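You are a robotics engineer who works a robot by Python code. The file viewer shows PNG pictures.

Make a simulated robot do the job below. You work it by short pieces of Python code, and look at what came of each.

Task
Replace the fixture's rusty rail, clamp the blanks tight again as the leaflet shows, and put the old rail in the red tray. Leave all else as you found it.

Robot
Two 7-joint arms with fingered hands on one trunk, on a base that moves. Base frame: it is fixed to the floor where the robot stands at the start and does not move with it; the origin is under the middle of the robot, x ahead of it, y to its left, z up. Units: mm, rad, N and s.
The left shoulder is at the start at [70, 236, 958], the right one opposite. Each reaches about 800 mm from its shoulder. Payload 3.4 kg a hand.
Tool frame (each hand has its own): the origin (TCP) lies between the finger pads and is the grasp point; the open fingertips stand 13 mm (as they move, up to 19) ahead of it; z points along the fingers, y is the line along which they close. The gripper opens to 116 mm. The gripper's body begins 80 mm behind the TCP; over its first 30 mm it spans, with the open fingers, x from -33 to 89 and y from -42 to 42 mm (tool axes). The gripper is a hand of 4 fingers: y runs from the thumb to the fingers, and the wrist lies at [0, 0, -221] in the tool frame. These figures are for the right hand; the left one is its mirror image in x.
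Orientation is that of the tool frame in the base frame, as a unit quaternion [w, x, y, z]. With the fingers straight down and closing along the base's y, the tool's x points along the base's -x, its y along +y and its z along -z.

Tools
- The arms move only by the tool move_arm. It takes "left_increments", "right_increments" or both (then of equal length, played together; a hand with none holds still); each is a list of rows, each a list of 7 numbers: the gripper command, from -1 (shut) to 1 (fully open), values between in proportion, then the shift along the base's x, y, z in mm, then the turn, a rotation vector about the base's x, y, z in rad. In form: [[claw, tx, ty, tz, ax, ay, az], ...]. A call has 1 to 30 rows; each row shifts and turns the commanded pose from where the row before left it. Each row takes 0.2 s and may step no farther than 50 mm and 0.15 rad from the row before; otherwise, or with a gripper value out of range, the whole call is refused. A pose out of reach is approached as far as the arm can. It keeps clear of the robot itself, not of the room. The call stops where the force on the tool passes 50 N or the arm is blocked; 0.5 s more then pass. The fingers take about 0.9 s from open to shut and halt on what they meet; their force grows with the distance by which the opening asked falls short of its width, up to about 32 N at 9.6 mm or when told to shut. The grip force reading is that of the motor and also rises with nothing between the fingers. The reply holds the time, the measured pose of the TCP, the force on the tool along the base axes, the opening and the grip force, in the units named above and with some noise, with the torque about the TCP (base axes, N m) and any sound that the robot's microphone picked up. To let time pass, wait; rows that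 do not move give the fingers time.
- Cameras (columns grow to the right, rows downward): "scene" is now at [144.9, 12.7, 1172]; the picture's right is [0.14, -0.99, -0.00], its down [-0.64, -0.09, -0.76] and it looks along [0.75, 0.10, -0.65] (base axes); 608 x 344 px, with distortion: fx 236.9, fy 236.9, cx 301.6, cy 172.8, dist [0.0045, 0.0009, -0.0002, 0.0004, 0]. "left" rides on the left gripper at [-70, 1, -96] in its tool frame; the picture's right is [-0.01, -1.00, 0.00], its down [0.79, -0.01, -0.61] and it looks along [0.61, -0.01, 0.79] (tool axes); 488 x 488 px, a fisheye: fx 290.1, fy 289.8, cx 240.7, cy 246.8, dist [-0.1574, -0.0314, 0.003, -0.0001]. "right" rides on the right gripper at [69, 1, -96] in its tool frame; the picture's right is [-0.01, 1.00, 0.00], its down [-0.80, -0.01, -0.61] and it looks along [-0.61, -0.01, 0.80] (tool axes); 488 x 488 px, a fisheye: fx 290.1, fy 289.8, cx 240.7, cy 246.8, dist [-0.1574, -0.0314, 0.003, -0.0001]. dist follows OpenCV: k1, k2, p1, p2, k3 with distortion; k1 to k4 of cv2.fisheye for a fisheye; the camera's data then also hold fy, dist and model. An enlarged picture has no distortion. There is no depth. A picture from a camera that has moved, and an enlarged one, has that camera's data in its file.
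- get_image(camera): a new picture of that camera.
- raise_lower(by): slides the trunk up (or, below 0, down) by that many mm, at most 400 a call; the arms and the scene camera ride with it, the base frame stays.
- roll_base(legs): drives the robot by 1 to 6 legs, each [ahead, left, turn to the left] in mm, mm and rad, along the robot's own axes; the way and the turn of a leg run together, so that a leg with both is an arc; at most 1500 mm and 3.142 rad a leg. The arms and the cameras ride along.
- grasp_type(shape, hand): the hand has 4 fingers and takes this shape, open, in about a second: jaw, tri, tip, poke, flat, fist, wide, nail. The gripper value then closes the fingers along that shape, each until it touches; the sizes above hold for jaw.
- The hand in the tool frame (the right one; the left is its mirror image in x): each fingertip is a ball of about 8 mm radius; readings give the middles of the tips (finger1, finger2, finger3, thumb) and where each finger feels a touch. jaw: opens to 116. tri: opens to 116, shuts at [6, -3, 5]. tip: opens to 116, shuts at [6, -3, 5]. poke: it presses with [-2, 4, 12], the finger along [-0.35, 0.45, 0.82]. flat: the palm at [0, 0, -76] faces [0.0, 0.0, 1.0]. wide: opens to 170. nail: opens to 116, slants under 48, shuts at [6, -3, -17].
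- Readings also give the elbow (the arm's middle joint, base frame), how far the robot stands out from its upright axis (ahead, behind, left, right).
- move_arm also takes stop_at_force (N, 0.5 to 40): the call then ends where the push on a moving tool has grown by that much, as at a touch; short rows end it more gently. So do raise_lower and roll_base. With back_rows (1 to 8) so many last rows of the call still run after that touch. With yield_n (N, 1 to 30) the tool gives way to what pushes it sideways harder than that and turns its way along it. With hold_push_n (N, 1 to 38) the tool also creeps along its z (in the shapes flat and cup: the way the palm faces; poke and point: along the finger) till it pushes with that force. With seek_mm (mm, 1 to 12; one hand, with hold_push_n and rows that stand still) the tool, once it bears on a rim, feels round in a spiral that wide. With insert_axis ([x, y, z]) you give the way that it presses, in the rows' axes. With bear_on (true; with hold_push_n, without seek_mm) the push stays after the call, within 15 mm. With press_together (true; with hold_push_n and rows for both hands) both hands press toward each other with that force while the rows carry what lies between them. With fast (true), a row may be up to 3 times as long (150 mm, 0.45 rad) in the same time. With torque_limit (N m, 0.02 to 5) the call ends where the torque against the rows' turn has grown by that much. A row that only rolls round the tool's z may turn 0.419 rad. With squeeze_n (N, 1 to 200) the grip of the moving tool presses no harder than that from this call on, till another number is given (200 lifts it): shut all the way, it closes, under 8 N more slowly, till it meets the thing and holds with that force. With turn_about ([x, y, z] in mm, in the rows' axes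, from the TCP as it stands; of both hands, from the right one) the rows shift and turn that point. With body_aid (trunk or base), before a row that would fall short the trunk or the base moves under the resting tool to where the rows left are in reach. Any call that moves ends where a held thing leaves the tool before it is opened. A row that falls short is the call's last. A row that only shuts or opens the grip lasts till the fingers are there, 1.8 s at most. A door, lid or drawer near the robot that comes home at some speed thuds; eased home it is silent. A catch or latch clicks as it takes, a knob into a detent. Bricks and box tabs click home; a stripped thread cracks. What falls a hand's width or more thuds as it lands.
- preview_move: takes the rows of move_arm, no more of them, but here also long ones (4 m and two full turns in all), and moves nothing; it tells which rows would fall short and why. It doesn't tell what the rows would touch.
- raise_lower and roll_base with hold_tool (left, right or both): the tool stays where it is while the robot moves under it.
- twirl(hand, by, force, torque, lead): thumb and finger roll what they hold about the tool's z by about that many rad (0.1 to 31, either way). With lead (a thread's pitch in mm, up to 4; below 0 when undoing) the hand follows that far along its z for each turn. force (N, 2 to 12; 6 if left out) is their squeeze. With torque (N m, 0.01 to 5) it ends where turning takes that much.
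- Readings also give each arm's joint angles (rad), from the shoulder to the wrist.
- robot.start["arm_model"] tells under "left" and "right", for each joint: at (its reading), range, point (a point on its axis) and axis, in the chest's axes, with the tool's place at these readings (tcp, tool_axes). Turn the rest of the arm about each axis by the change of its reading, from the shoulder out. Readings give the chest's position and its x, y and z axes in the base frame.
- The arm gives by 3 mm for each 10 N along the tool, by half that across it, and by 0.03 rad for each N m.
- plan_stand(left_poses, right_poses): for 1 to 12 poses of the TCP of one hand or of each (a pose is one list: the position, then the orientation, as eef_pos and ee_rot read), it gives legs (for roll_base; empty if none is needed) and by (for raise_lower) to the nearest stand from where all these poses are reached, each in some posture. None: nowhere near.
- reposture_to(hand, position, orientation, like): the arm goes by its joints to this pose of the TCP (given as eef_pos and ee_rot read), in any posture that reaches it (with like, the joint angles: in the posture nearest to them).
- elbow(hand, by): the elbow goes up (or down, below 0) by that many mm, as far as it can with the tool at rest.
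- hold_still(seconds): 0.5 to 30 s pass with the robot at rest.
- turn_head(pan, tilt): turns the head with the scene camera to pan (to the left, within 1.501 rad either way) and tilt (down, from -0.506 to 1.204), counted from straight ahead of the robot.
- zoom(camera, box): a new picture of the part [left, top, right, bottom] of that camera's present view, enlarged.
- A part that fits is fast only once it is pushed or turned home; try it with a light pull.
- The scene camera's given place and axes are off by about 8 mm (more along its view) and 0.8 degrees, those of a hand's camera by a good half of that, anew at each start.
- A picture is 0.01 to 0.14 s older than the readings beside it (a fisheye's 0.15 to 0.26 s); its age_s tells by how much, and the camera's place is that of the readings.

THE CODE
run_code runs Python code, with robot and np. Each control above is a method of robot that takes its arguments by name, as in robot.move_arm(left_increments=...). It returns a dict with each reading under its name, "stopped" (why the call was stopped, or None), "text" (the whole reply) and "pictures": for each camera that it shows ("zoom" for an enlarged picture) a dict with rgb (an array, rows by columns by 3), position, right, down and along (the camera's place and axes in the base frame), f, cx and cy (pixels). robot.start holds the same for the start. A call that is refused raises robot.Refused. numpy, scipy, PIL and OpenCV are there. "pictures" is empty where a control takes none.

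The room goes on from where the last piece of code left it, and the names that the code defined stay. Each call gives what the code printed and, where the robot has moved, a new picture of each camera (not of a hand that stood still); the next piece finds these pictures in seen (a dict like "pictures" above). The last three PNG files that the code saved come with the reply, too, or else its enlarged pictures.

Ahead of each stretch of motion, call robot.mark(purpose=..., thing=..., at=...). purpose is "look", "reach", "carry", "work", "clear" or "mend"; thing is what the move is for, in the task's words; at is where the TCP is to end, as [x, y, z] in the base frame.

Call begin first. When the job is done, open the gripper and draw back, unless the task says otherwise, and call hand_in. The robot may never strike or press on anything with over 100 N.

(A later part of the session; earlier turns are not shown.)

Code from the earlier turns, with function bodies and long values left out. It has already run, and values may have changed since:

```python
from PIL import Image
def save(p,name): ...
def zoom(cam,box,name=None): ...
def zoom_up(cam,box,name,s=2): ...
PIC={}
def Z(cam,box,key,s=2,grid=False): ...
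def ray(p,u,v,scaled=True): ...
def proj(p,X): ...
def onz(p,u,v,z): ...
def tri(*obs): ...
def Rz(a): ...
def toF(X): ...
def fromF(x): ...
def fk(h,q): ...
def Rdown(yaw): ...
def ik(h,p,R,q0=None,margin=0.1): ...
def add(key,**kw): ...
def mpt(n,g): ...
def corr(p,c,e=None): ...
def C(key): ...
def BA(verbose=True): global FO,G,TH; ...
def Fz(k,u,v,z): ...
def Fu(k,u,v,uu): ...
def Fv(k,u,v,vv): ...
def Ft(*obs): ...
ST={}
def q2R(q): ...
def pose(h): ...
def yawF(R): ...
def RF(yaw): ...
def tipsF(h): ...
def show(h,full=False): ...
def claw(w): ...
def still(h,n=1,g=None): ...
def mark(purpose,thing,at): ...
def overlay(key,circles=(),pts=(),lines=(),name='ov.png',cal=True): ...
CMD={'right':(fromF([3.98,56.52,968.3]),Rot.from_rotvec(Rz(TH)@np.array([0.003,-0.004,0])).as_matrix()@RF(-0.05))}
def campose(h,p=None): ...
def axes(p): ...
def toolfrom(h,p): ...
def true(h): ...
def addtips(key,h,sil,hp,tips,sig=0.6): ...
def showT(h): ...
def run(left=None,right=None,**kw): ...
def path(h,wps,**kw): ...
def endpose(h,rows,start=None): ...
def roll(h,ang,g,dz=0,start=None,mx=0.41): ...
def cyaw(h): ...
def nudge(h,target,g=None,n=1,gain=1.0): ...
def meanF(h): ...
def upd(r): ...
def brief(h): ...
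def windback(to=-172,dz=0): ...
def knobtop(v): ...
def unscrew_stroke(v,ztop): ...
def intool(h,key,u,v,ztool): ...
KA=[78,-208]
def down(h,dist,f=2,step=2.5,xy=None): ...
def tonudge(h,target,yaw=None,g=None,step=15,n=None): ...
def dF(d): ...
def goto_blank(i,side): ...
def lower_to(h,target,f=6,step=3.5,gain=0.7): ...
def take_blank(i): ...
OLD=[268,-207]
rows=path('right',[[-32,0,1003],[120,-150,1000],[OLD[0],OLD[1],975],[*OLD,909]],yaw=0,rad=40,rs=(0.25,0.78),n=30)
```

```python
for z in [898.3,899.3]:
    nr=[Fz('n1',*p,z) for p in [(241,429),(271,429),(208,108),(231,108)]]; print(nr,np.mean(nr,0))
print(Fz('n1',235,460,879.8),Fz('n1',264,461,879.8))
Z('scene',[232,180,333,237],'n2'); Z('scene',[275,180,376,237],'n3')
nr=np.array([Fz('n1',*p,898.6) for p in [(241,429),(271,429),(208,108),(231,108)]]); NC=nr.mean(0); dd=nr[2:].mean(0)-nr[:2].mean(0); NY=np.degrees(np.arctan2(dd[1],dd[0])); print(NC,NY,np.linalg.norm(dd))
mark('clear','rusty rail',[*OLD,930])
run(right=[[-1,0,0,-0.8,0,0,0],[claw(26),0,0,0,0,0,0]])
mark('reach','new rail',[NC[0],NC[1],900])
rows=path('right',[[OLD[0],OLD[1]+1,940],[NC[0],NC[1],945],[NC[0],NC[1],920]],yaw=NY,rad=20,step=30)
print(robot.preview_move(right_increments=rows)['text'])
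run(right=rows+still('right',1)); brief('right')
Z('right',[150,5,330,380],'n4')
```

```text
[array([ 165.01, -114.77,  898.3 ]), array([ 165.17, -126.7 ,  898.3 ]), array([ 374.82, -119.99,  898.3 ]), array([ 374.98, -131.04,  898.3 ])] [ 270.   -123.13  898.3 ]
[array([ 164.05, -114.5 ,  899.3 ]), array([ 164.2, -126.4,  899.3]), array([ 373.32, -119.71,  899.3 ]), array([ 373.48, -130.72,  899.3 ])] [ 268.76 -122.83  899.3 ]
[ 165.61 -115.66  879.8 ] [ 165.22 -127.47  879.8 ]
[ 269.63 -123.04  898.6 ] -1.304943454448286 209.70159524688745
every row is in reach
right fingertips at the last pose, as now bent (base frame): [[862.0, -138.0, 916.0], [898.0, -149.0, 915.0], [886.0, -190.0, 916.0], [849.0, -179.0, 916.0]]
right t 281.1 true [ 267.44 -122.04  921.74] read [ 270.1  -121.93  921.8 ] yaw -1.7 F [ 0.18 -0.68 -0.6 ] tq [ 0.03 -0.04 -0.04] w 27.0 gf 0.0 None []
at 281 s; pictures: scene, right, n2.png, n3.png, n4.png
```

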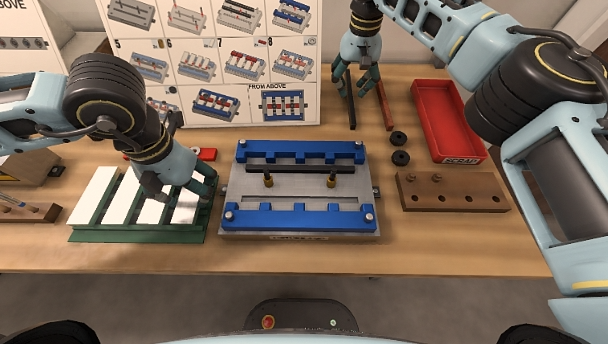

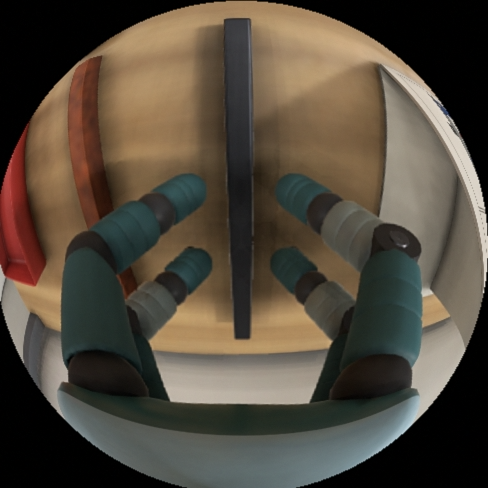

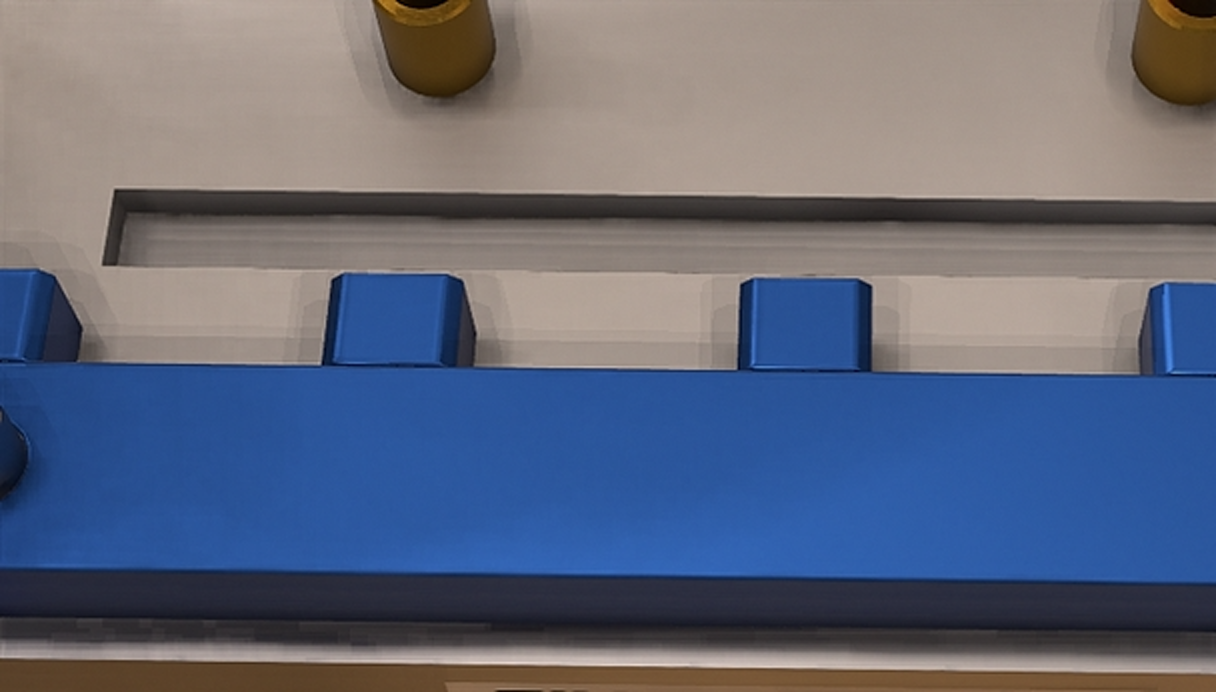

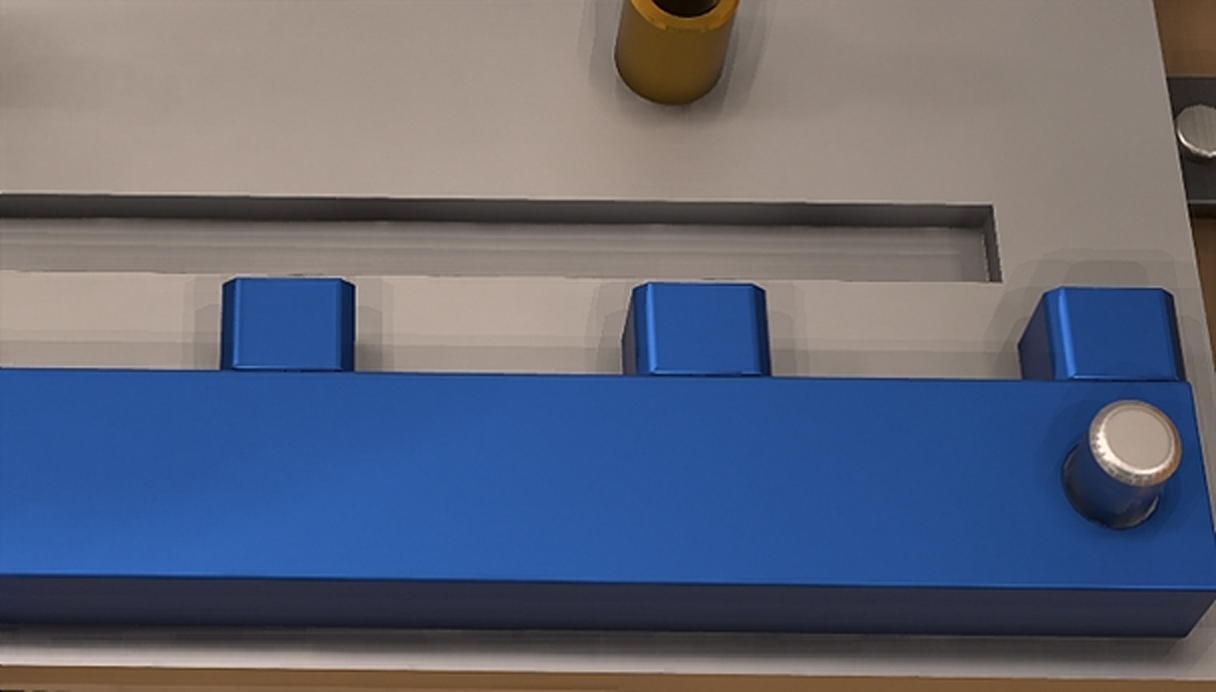

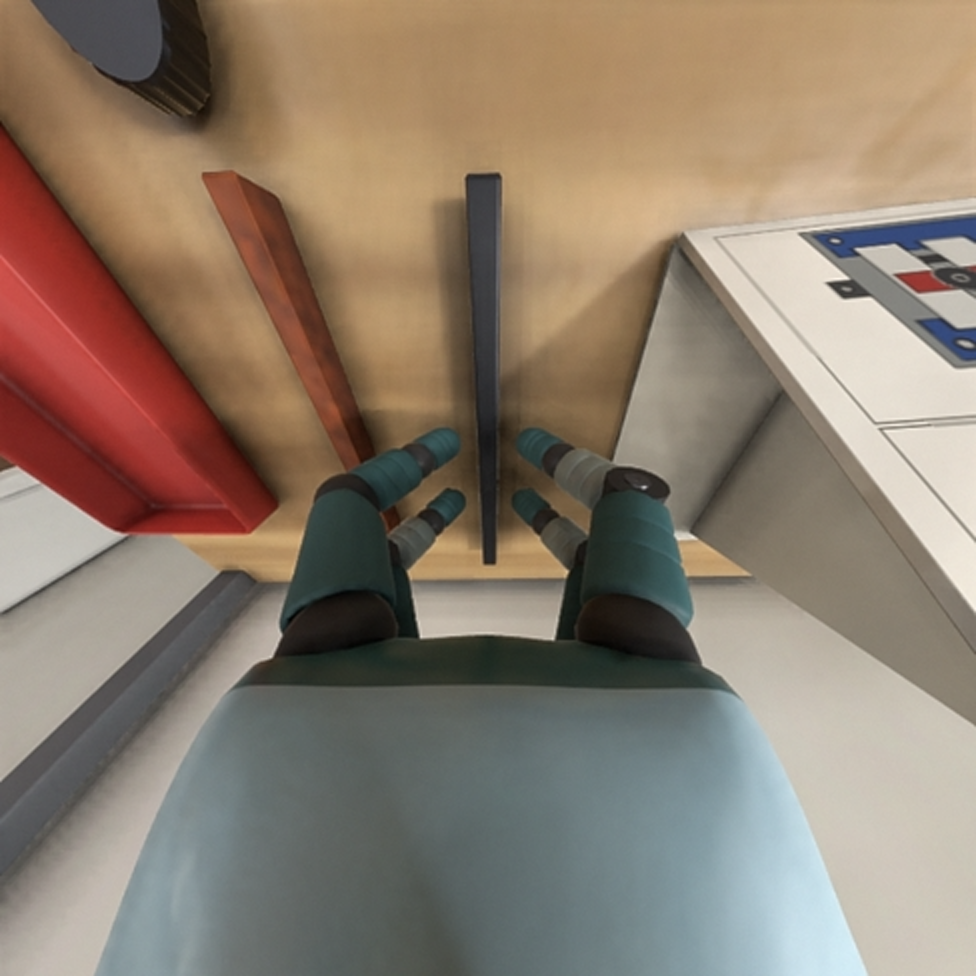

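```python
gv=np.array([Fz('n2',115,189,909),Fz('n2',103,265,909),Fz('n3',993,206,909),Fz('n3',1002,282,909)]); print('groove',gv,gv.mean(0), 'dowel',Fz('n3',1135,441,942.6),'depth',Fu('n2',600,218,gv[0,0]))
nr=np.array([Fz('n4',*p,898.4) for p in [(466,178),(501,178),(483,564),(496,564)]]); print(nr,nr.mean(0))
lower_to('right',[NC[0],NC[1],899.7],f=6,step=4.5)
p=toF(true('right')[0]); d=np.clip(np.array([NC[0],NC[1],899.7])-p,-2,2)*0.7
run(right=[[claw(16),*dF(d),0,0,0]]+still('right',3,-1),squeeze_n=22); brief('right'); print(ST['right_fingertips'],ST.get('right_touch'))
Z('right',[150,5,330,380],'n4'); Z('right',[200,165,290,290],'m5')
```

```text
groove [[ -24.65  105.79  909.  ]
 [ -37.34  105.71  909.  ]
 [ -24.95 -105.81  909.  ]
 [ -37.56 -105.7   909.  ]] [-31.13  -0.   909.  ] dowel [ -76.23 -111.85  942.6 ] depth [-24.65  32.67 900.97]
[[ 164.66 -125.66  898.4 ]
 [ 165.04 -114.4   898.4 ]
 [ 372.76 -129.69  898.4 ]
 [ 373.03 -118.35  898.4 ]] [ 268.87 -122.02  898.4 ]
right t 282.6 true [ 269.47 -123.55  899.28] read [ 270.01 -122.36  899.2 ] yaw -1.8 F [-0.41 -0.01 -0.1 ] tq [ 0.01 -0.02  0.  ] w 27.0 gf 0.0 None []
right t 284.3 true [ 270.02 -123.7   898.29] read [ 270.39 -122.99  899.4 ] yaw -1.6 F [-0.24  0.36 -0.03] tq [ 0.02 -0.08  0.04] w 15.3 gf 22.5 None []
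[[19.8, 10.9, 1.4], [-18.3, 11.2, 2.6], [-19.2, -11.5, 2.7], [19.9, -11.0, 2.0]] [[19.1, 5.9, 2.3], [-19.4, 6.0, 2.5], [-19.1, -6.5, 2.8], [19.5, -5.8, 1.7]]
at 284 s; pictures: scene, right, n4.png, m5.png
```

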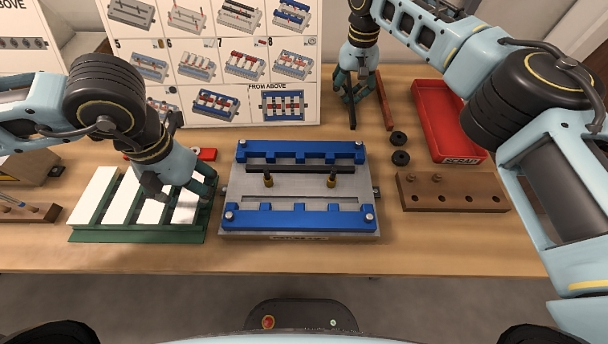

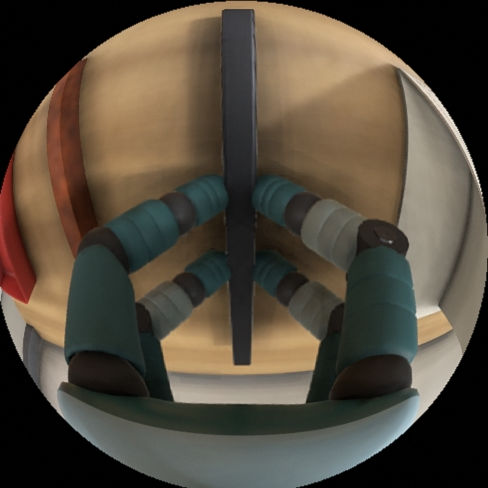

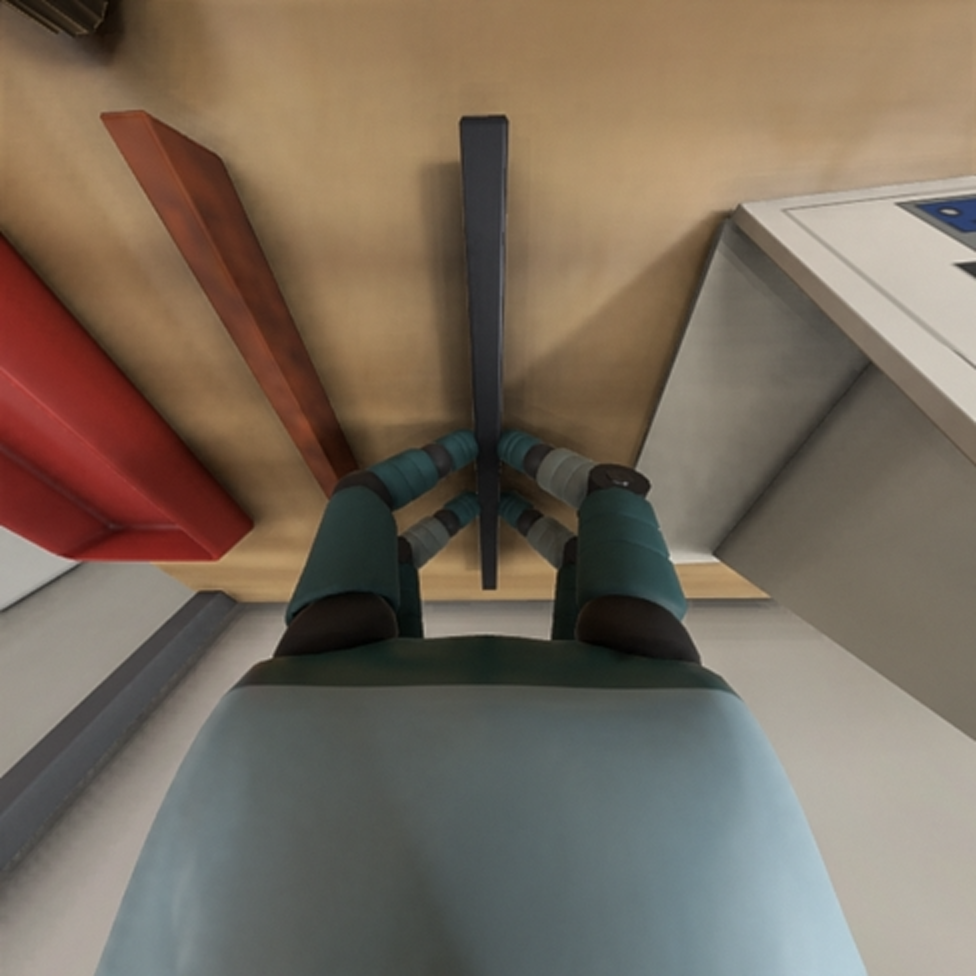

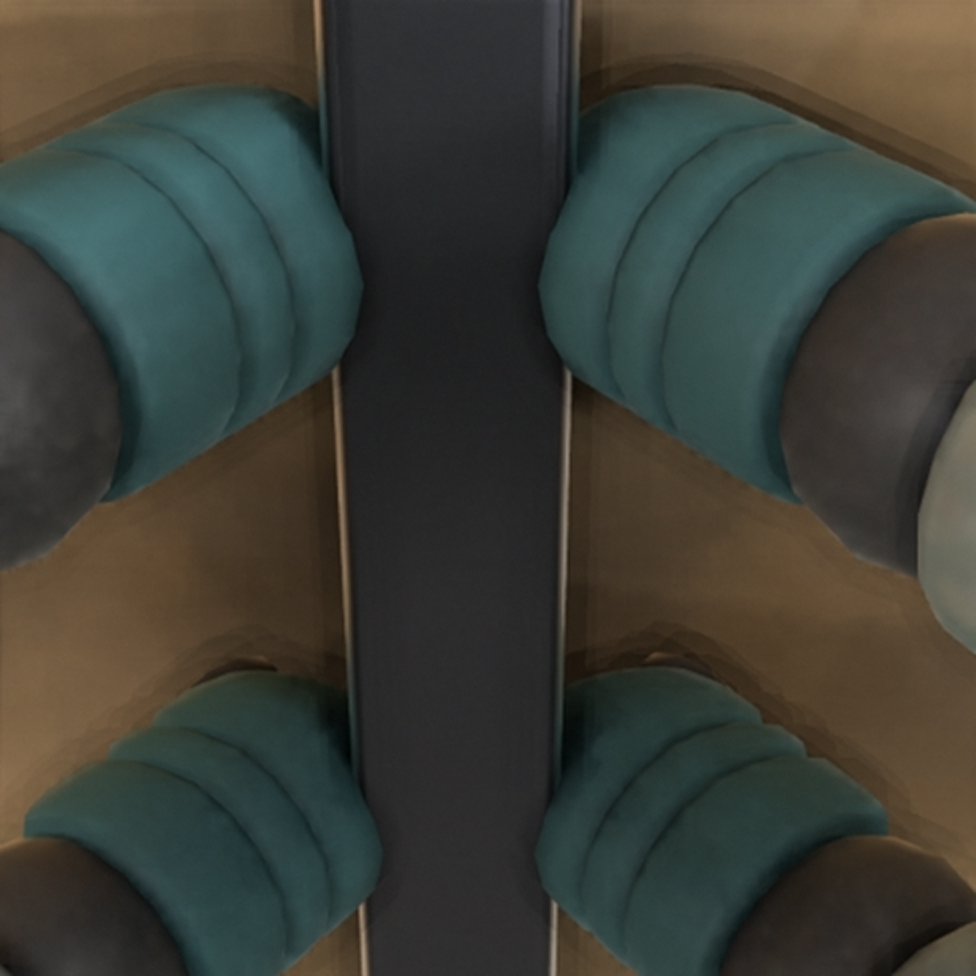

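```python
for zt_ in [-1.5,-0.5]:
    e=np.array([intool('right','n4',*p,zt_) for p in [(459,120),(509,120),(482,589),(497,589)]]); print(e,e.mean(0),e[:2].mean(0)-e[2:].mean(0))
GU=-31.0
mark('carry','new rail',[GU,0,922])
rows=path('right',[[NC[0],NC[1]-3,1000],[110,-125,1005],[GU,0,1005],[GU,0,945]],yaw=90,rad=35,rs=(0.36,0.74),n=30)
print(robot.preview_move(right_increments=rows)['text'], max(np.linalg.norm(r[1:4]) for r in rows), max(np.linalg.norm(r[4:]) for r in rows))
# clearance of the rail's ends from leaflet and studs
for k in range(1,31,2):
    p,R=endpose('right',rows[:k]); print(k,toF(p+R@[105,0,18.5]),toF(p+R@[-105,0,18.5]))
```

```text
[[ 103.43   -6.11   -1.5 ]
 [ 103.37    5.48   -1.5 ]
 [-102.29   -4.71   -1.5 ]
 [-102.23    6.96   -1.5 ]] [ 0.57  0.4  -1.5 ] [205.66  -1.44   0.  ]
[[ 103.81   -6.19   -0.5 ]
 [ 103.76    5.53   -0.5 ]
 [-104.1    -4.77   -0.5 ]
 [-104.04    7.02   -0.5 ]] [-0.14  0.4  -0.5 ] [207.86  -1.46   0.  ]
every row is in reach
right fingertips at the last pose, as now bent (base frame): [[600.0, 18.0, 943.0], [610.0, 54.0, 942.0], [631.0, 48.0, 942.0], [621.0, 12.0, 943.0]] 24.022692035561313 0.1397870075988921
1 [ 166.26 -121.03  881.33] [ 376.21 -125.81  881.33]
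3 [ 166.07 -121.34  893.27] [ 376.02 -126.12  893.27]
5 [ 165.71 -121.92  915.51] [ 375.66 -126.7   915.51]
7 [ 165.22 -122.73  946.32] [ 375.16 -127.51  946.32]
9 [ 148.91 -123.44  978.05] [ 358.85 -128.22  978.05]
11 [ 106.76 -126.21  983.31] [ 316.76 -125.12  983.31]
13 [  64.74 -154.86  984.76] [266.28 -95.86 984.76]
15 [  29.22 -177.31  986.11] [206.66 -64.99 986.11]
17 [   7.72 -174.65  986.5 ] [147.27 -17.72 986.5 ]
19 [  -2.55 -160.16  986.5 ] [ 88.29  29.18 986.5 ]
21 [  -6.72 -140.59  986.5 ] [ 28.34  66.46 986.5 ]
23 [ -17.24 -117.2   984.36] [-17.24  92.8  984.36]
25 [ -30.82 -105.16  962.25] [-30.82 104.84 962.25]
27 [ -31.   -105.    940.02] [-31.   105.   940.02]
29 [ -31.   -105.    928.07] [-31.   105.   928.07]
at 284 s; pictures: scene
```

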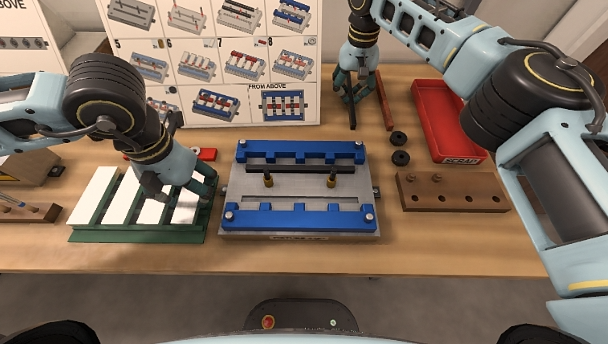

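```python
rows=path('right',[[NC[0],NC[1]-3,1000],[110,-125,1005],[GU+0.4,-0.5,1005],[GU+0.4,-0.5,936]],yaw=89.6,rad=35,rs=(0.36,0.74),n=30)
run(right=rows); upd(robot.hold_still(seconds=0.5)); brief('right'); print(ST['right_fingertips'],ST.get('right_touch'))
Z('scene',[228,178,288,212],'o1'); Z('scene',[315,178,375,212],'o2'); Z('right',[170,0,320,190],'o3')
```

```text
right t 291.7 true [-33.49   0.33 936.06] read [-33.27   0.02 936.7 ] yaw 88.9 F [ 0.1   0.36 -3.6 ] tq [ 0.02 -0.    0.05] w 15.3 gf 21.5 None []
[[19.8, 10.9, 1.4], [-18.3, 11.2, 2.6], [-19.2, -11.5, 2.7], [19.9, -11.0, 2.0]] [[18.8, 5.7, 1.9], [-18.5, 5.9, 3.0], [-18.9, -6.0, 3.3], [18.8, -6.4, 2.1]]
at 292 s; pictures: scene, right, o1.png, o2.png, o3.png
```

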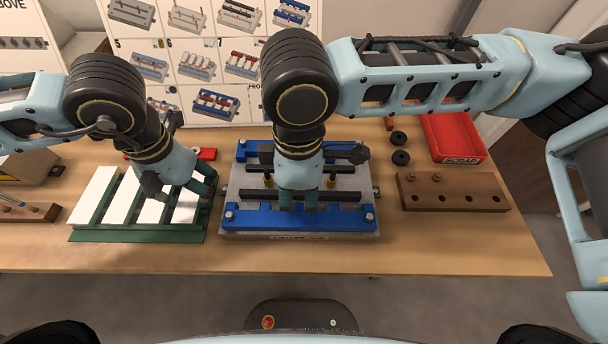

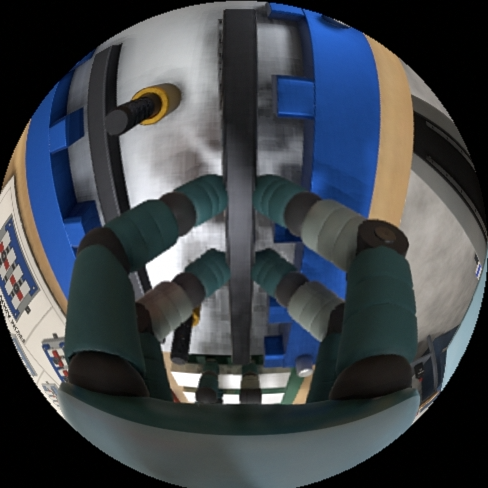

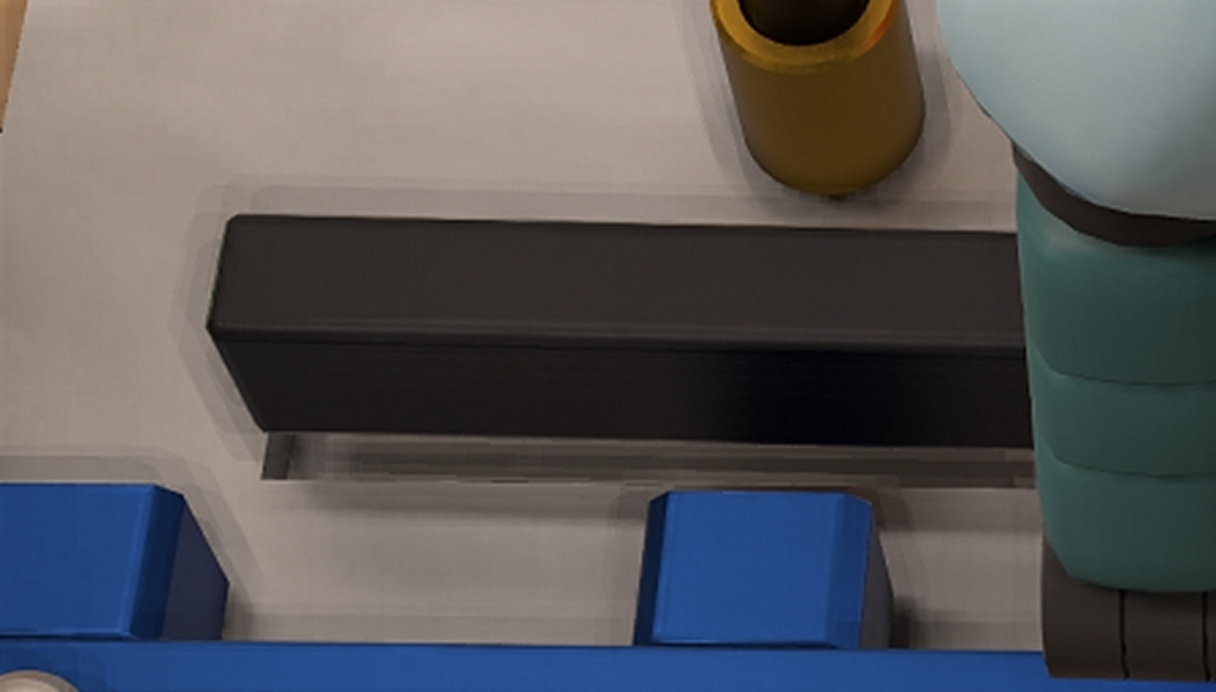

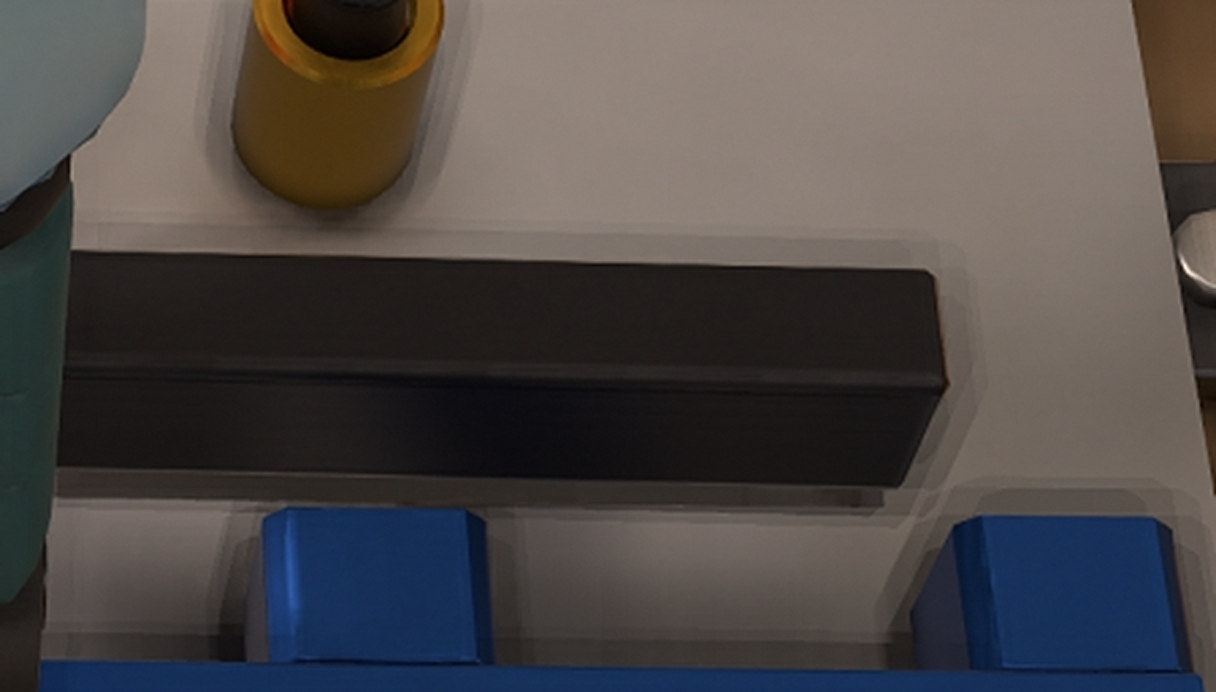

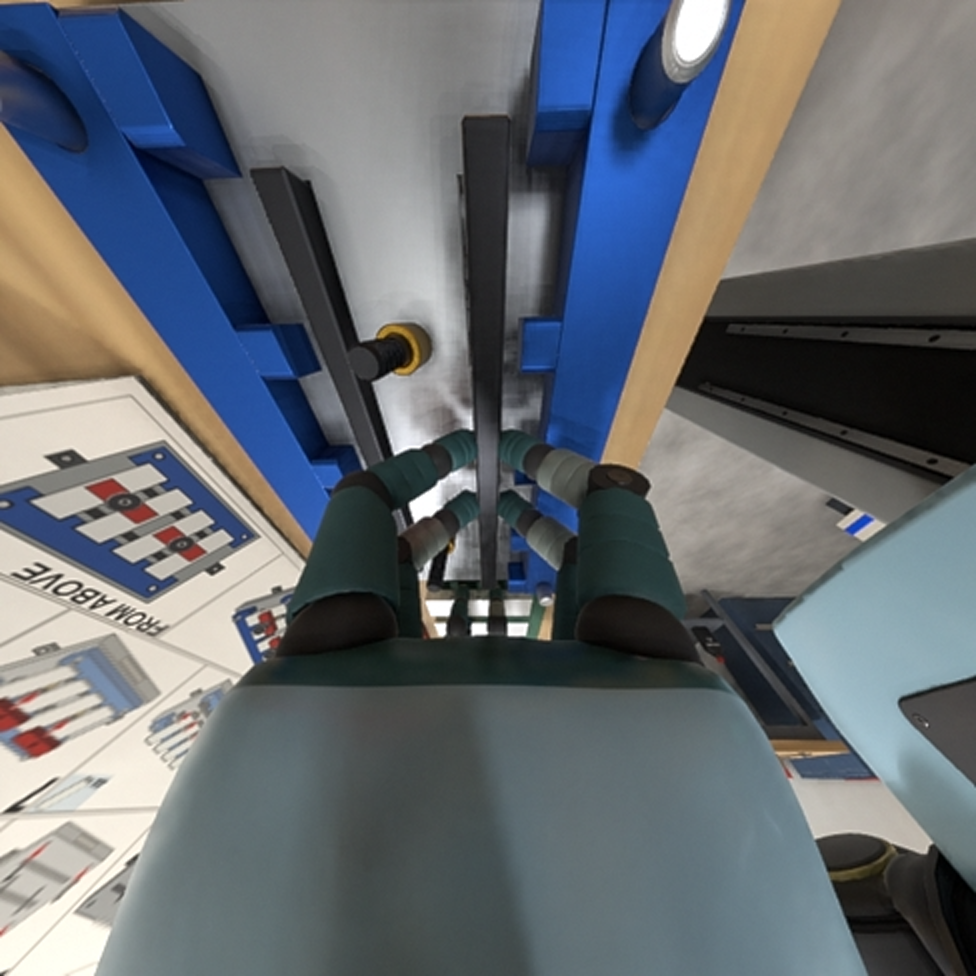

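```python
def railerr(kl,kr,L,R,z):
    # L,R: (rail bottom front, rail top front, rail top back, groove front corner)
    out=[]
    for k,P in ((kl,L),(kr,R)):
        b=Fz(k,*P[0],z-18.8); tf=Fz(k,*P[1],z-0.8); tb=Fz(k,*P[2],z); g=Fz(k,*P[3],909); print(k,'bottom',b,'top',tf,tb,'groove',g); out.append((b+tf)/2-g)
    print('left',out[0],'right',out[1],'du %.2f dv %.2f dyaw %.2f'%((out[0][0]+out[1][0])/2-0.4,(out[0][1]+out[1][1])/2,np.degrees(-(out[0][0]-out[1][0])/210)))
railerr('o1','o2',[(261,431),(207,327),(230,215),(261,479)],[(900,486),(948,385),(933,270),(884,507)],936.06)
print(Fz('o3',457,175,909),Fz('o3',461,120,936),Fz('o3',511,120,936),Fz('o3',482,589,936),Fz('o3',497,589,936))
```

```text
o1 bottom [-36.92 104.19 917.26] top [-36.06 105.04 935.26] [-25.74 104.49 936.06] groove [-37.6  105.85 909.  ]
o2 bottom [ -39.55 -105.2   917.26] top [ -38.83 -105.55  935.26] [ -28.37 -105.42  936.06] groove [ -37.64 -105.73  909.  ]
left [ 1.12 -1.24 17.26] right [-1.54  0.36 17.26] du -0.61 dv -0.44 dyaw -0.73
[ -25.71 -104.37  909.  ] [ -29.75 -103.99  936.  ] [ -41.6 -103.7  936. ] [-26.66 104.43 936.  ] [-38.46 104.56 936.  ]
at 292 s; pictures: none, as the robot has not moved
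```

```python
run(right=[[-1,*dF([1.0,0.2,-2]),0,0,0.007]]*2+still('right',2)); brief('right'); print(ST.get('right_touch'))
Z('scene',[228,178,288,212],'o1'); Z('scene',[315,178,375,212],'o2'); Z('right',[200,0,285,120],'o3')
```

```text
right t 292.7 true [-29.54   1.33 930.85] read [-29.44   1.57 932.  ] yaw 89.8 F [-0.07  0.6  -4.11] tq [-0.03 -0.02 -0.04] w 15.3 gf 21.4 None []
[[18.8, 6.4, 2.0], [-18.6, 6.6, 2.9], [-18.8, -6.0, 2.9], [18.6, -6.3, 2.3]]
at 293 s; pictures: scene, right, o1.png, o2.png, o3.png
```

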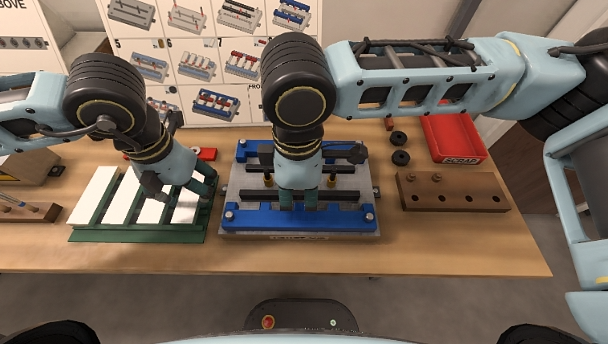

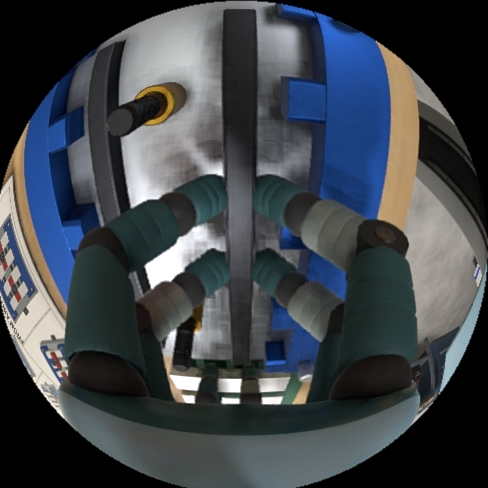

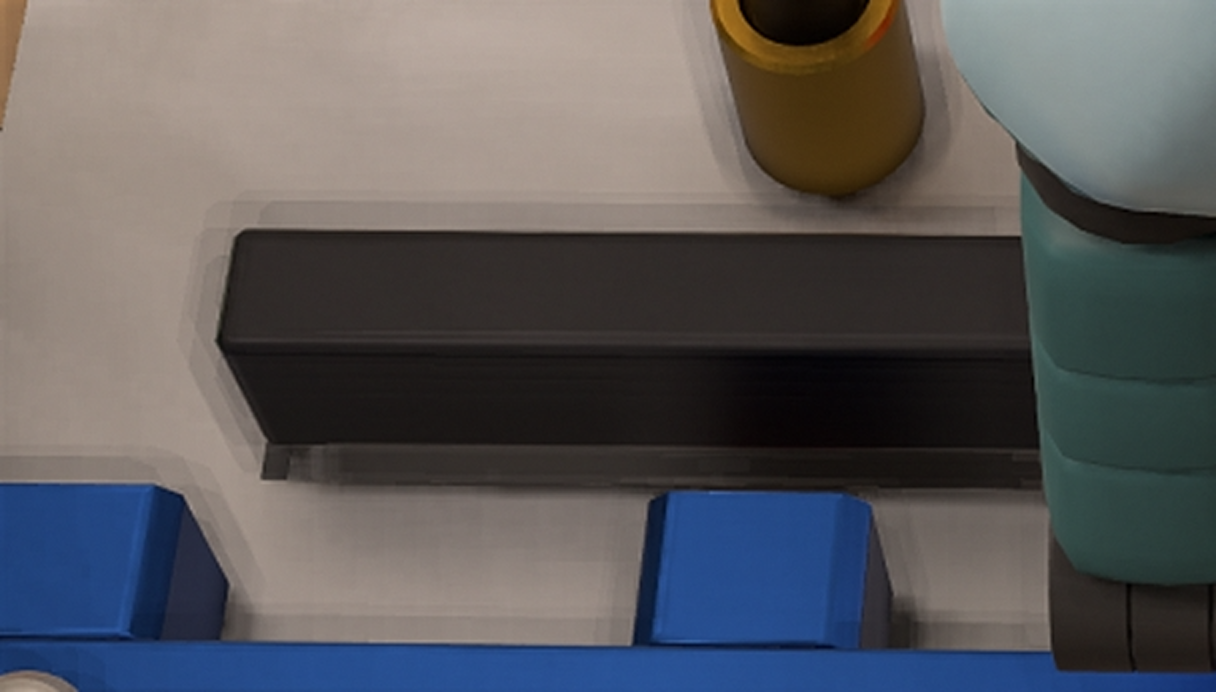

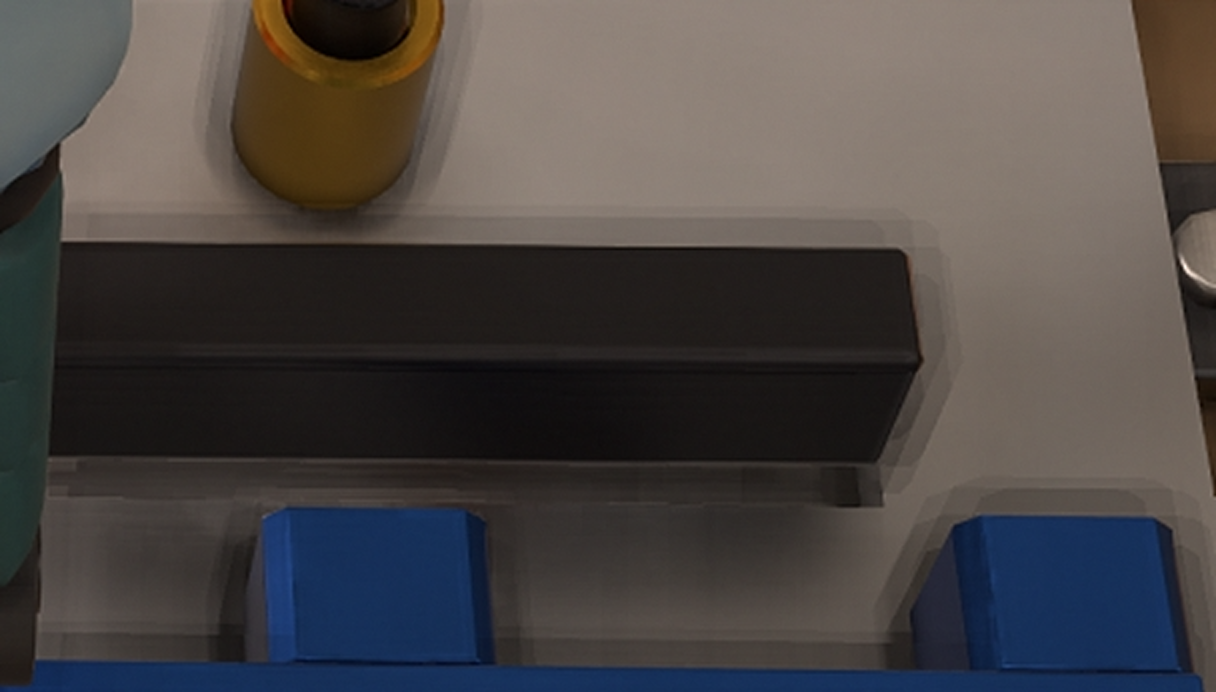

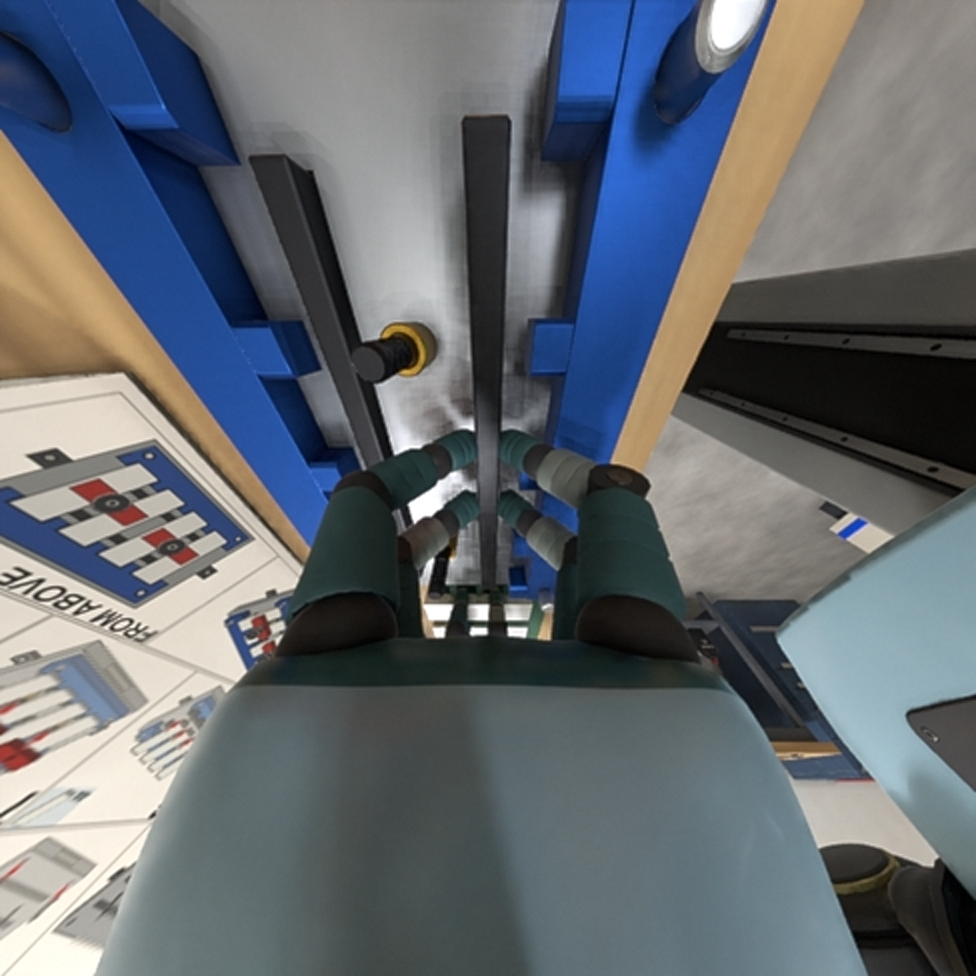

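```python
railerr('o1','o2',[(270,443),(218,341),(239,231),(261,479)],[(877,461),(922,363),(906,251),(884,507)],930.85)
print(Fz('o3',461,120,931),Fz('o3',511,120,931),Fz('o3',482,589,931),Fz('o3',497,589,931))
print('refs',Fz('o3',735,10,942.6),Fz('o3',369,362,960.6),Fz('o3',249,157,920),Fz('o3',286,155,920),Fz('o3',543,160,909),Fz('o3',239,165,909))
p=dict(robot.get_image(camera='right')['pictures']['right']); p['cam']='right'; p['s']=4; PIC['o4']=p
overlay('o4',lines=[[fromF([uu,v,909]) for v in np.linspace(-105.7,105.7,30)] for uu in (-24.8,-37.4)]+[[fromF([uu,v,920]) for v in np.linspace(-105,105,30)] for uu in (25.1,37.1)]+[[fromF([uu,v,929]) for v in np.linspace(-105,105,30)] for uu in (-46.9,-60.7)])
Image.open('ov.png').crop((400,0,1400,900)).save('ov.png')
```

```text
o1 bottom [-35.46 104.72 912.05] top [-34.62 105.47 930.05] [-24.39 105.05 930.85] groove [-37.52 105.86 909.  ]
o2 bottom [ -34.55 -104.84  912.05] top [ -34.04 -105.05  930.05] [ -23.66 -104.77  930.85] groove [ -37.56 -105.73  909.  ]
left [ 2.48 -0.76 12.05] right [ 3.26  0.78 12.05] du 2.47 dv 0.01 dyaw 0.21
[ -24.13 -102.9   931.  ] [ -35.97 -102.8   931.  ] [-24.41 104.83 931.  ] [-36.16 104.82 931.  ]
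refs [ -74.69 -109.02  942.6 ] [  0.09 -56.49 960.6 ] [  36.5  -101.85  920.  ] [  25.93 -102.1   920.  ] [ -47.48 -104.35  909.  ] [  47.54 -104.16  909.  ]
at 293 s; pictures: ov.png
```

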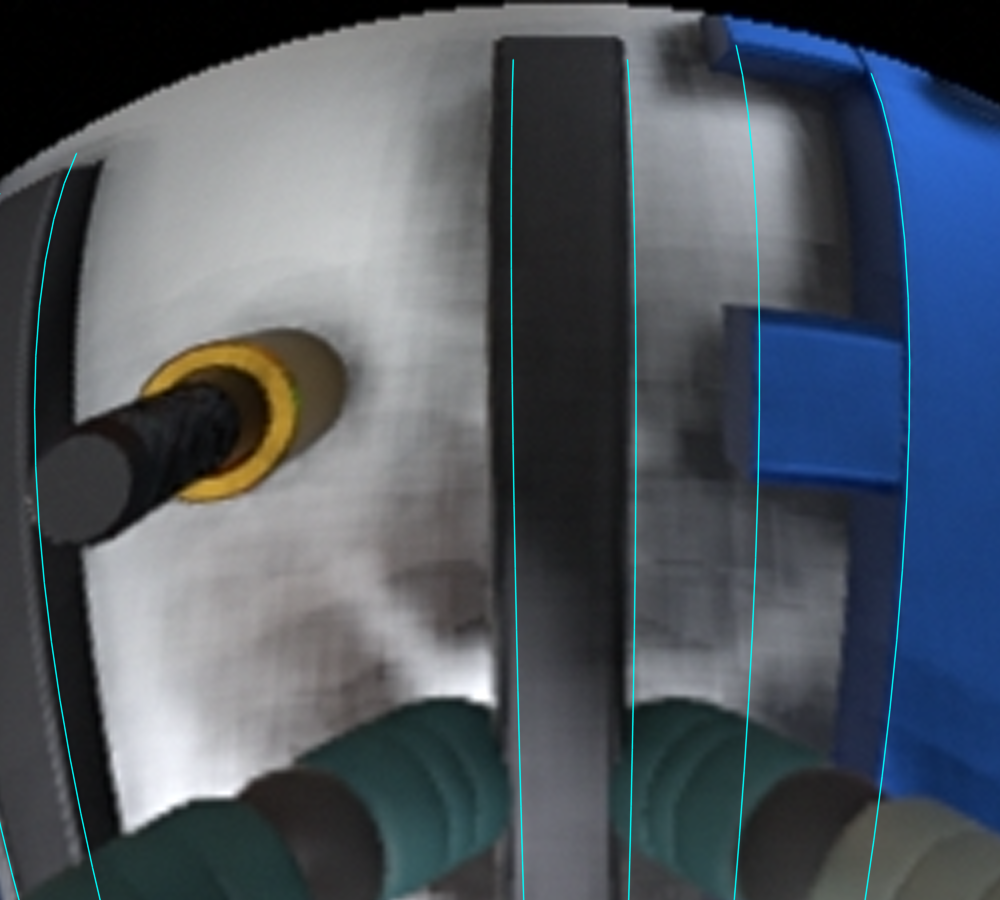

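```python
mark('work','new rail',[GU,0,922])
run(right=[[-1,*dF([-0.8,0,-1.2]),0,0,-0.002]]+[[-1,0,0,-1.5,0,0,0]]*7,stop_at_force=8); brief('right'); print(ST.get('right_touch'))
Z('scene',[228,178,288,212],'o1'); Z('scene',[315,178,375,212],'o2')
```

```text
right t 294.7 true [-31.08  -0.27 922.09] read [-29.89  -0.2  922.6 ] yaw 89.8 F [-0.62 -0.38  0.1 ] tq [ 0.07  0.04 -0.02] w 15.3 gf 22.1 None []
[[18.2, 5.7, 2.8], [-19.3, 7.8, 4.2], [-18.2, -6.2, 2.6], [18.3, -5.9, 1.9]]
at 295 s; pictures: scene, right, o1.png, o2.png
```

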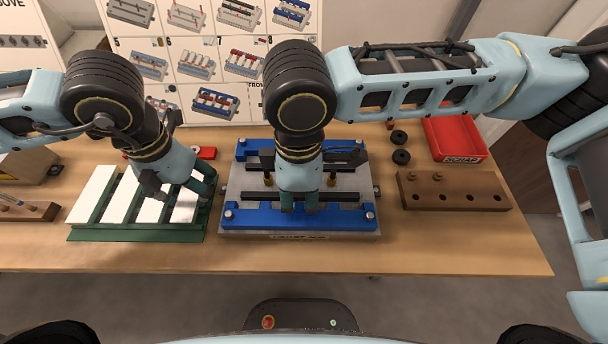

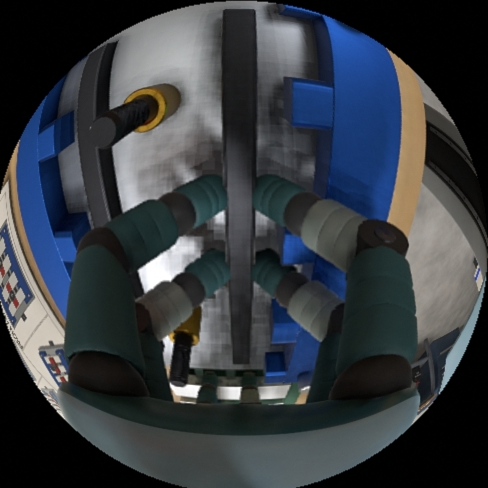

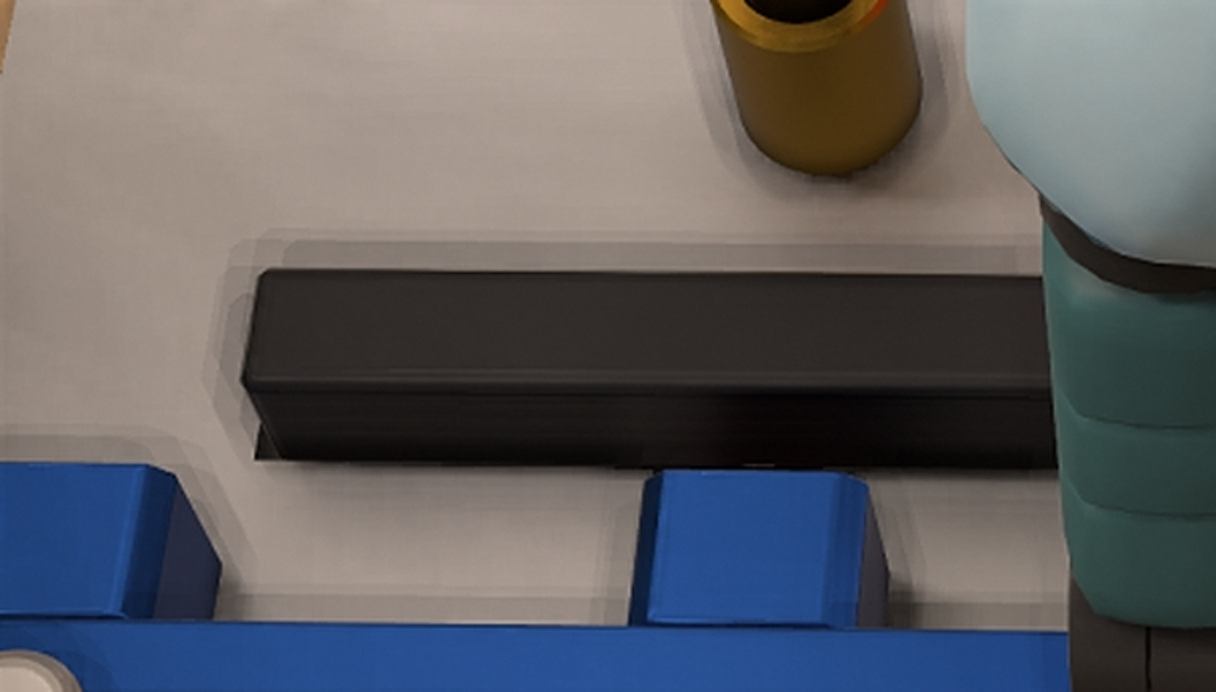

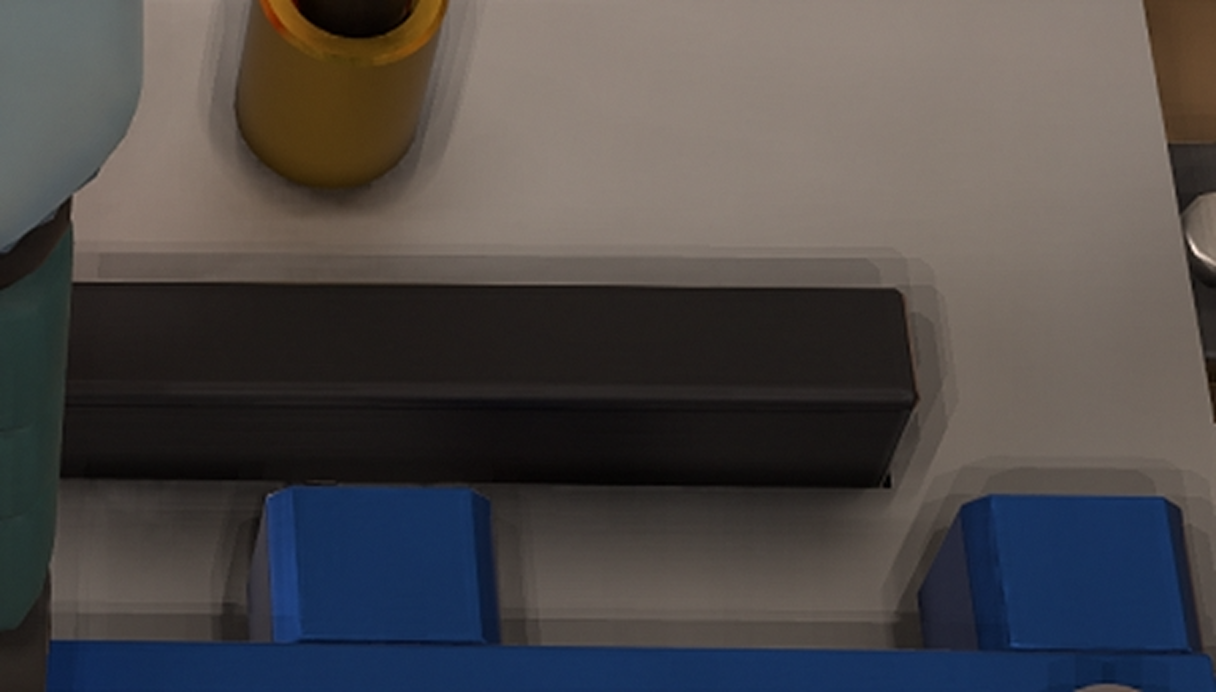

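```python
brief('left'); print(ST['chest position'])
mark('clear','new rail',[60,-200,1000])
run(right=[[claw(16),*dF([1.5,0,0.8]),0,0,0]]+still('right',1,claw(16))); brief('right'); print(ST.get('right_touch'))
run(right=[[claw(16),*dF([0.5,0,4]),0,0,0],[claw(16),0,0,8,0,0,0]]); print(ST.get('right_touch'),ST['right_ft_force'])
p=toF(CMD['right'][0])
rows=path('right',[[p[0],p[1],1005],[KA[0],KA[1],1000]],yaw=0,g=claw(42),gs=(0.3,0.9),rs=(0.25,1),rad=35,n=18)
run(right=rows+still('right',1,claw(42))); brief('right'); brief('left')
Z('scene',[205,133,395,247],'p1')
```

```text
left t 294.7 true [-18.78 202.91 904.13] read [-20.53 203.37 904.5 ] yaw -0.2 F [ 0.04  0.63 -0.7 ] tq [-0.01  0.02 -0.02] w 34.4 gf 15.6 None []
[305.6, 112.0, 1102.7]
right t 295.7 true [-29.16  -0.5  921.49] read [-30.65   0.32 922.3 ] yaw 89.8 F [-0.52 -1.9   5.1 ] tq [0.04 0.06 0.02] w 15.8 gf 0.0 None []
[[18.1, 10.5, 8.0], [-19.6, 10.1, 9.5], [-19.6, -10.3, 7.5], [19.5, -5.9, 2.4]]
None [0.2, 0.5, 0.1]
right t 300.8 true [  77.14 -207.66 1000.6 ] read [  77.29 -208.47  998.9 ] yaw -0.2 F [-0.51 -0.03  0.4 ] tq [ 0.01 -0.02 -0.02] w 41.7 gf 0.1 None []
left t 300.8 true [-18.62 202.14 904.2 ] read [-18.63 203.26 904.4 ] yaw -0.1 F [-0.84  0.81 -1.3 ] tq [ 0.03 -0.02 -0.02] w 34.4 gf 16.1 None []
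at 301 s; pictures: scene, right, p1.png
```

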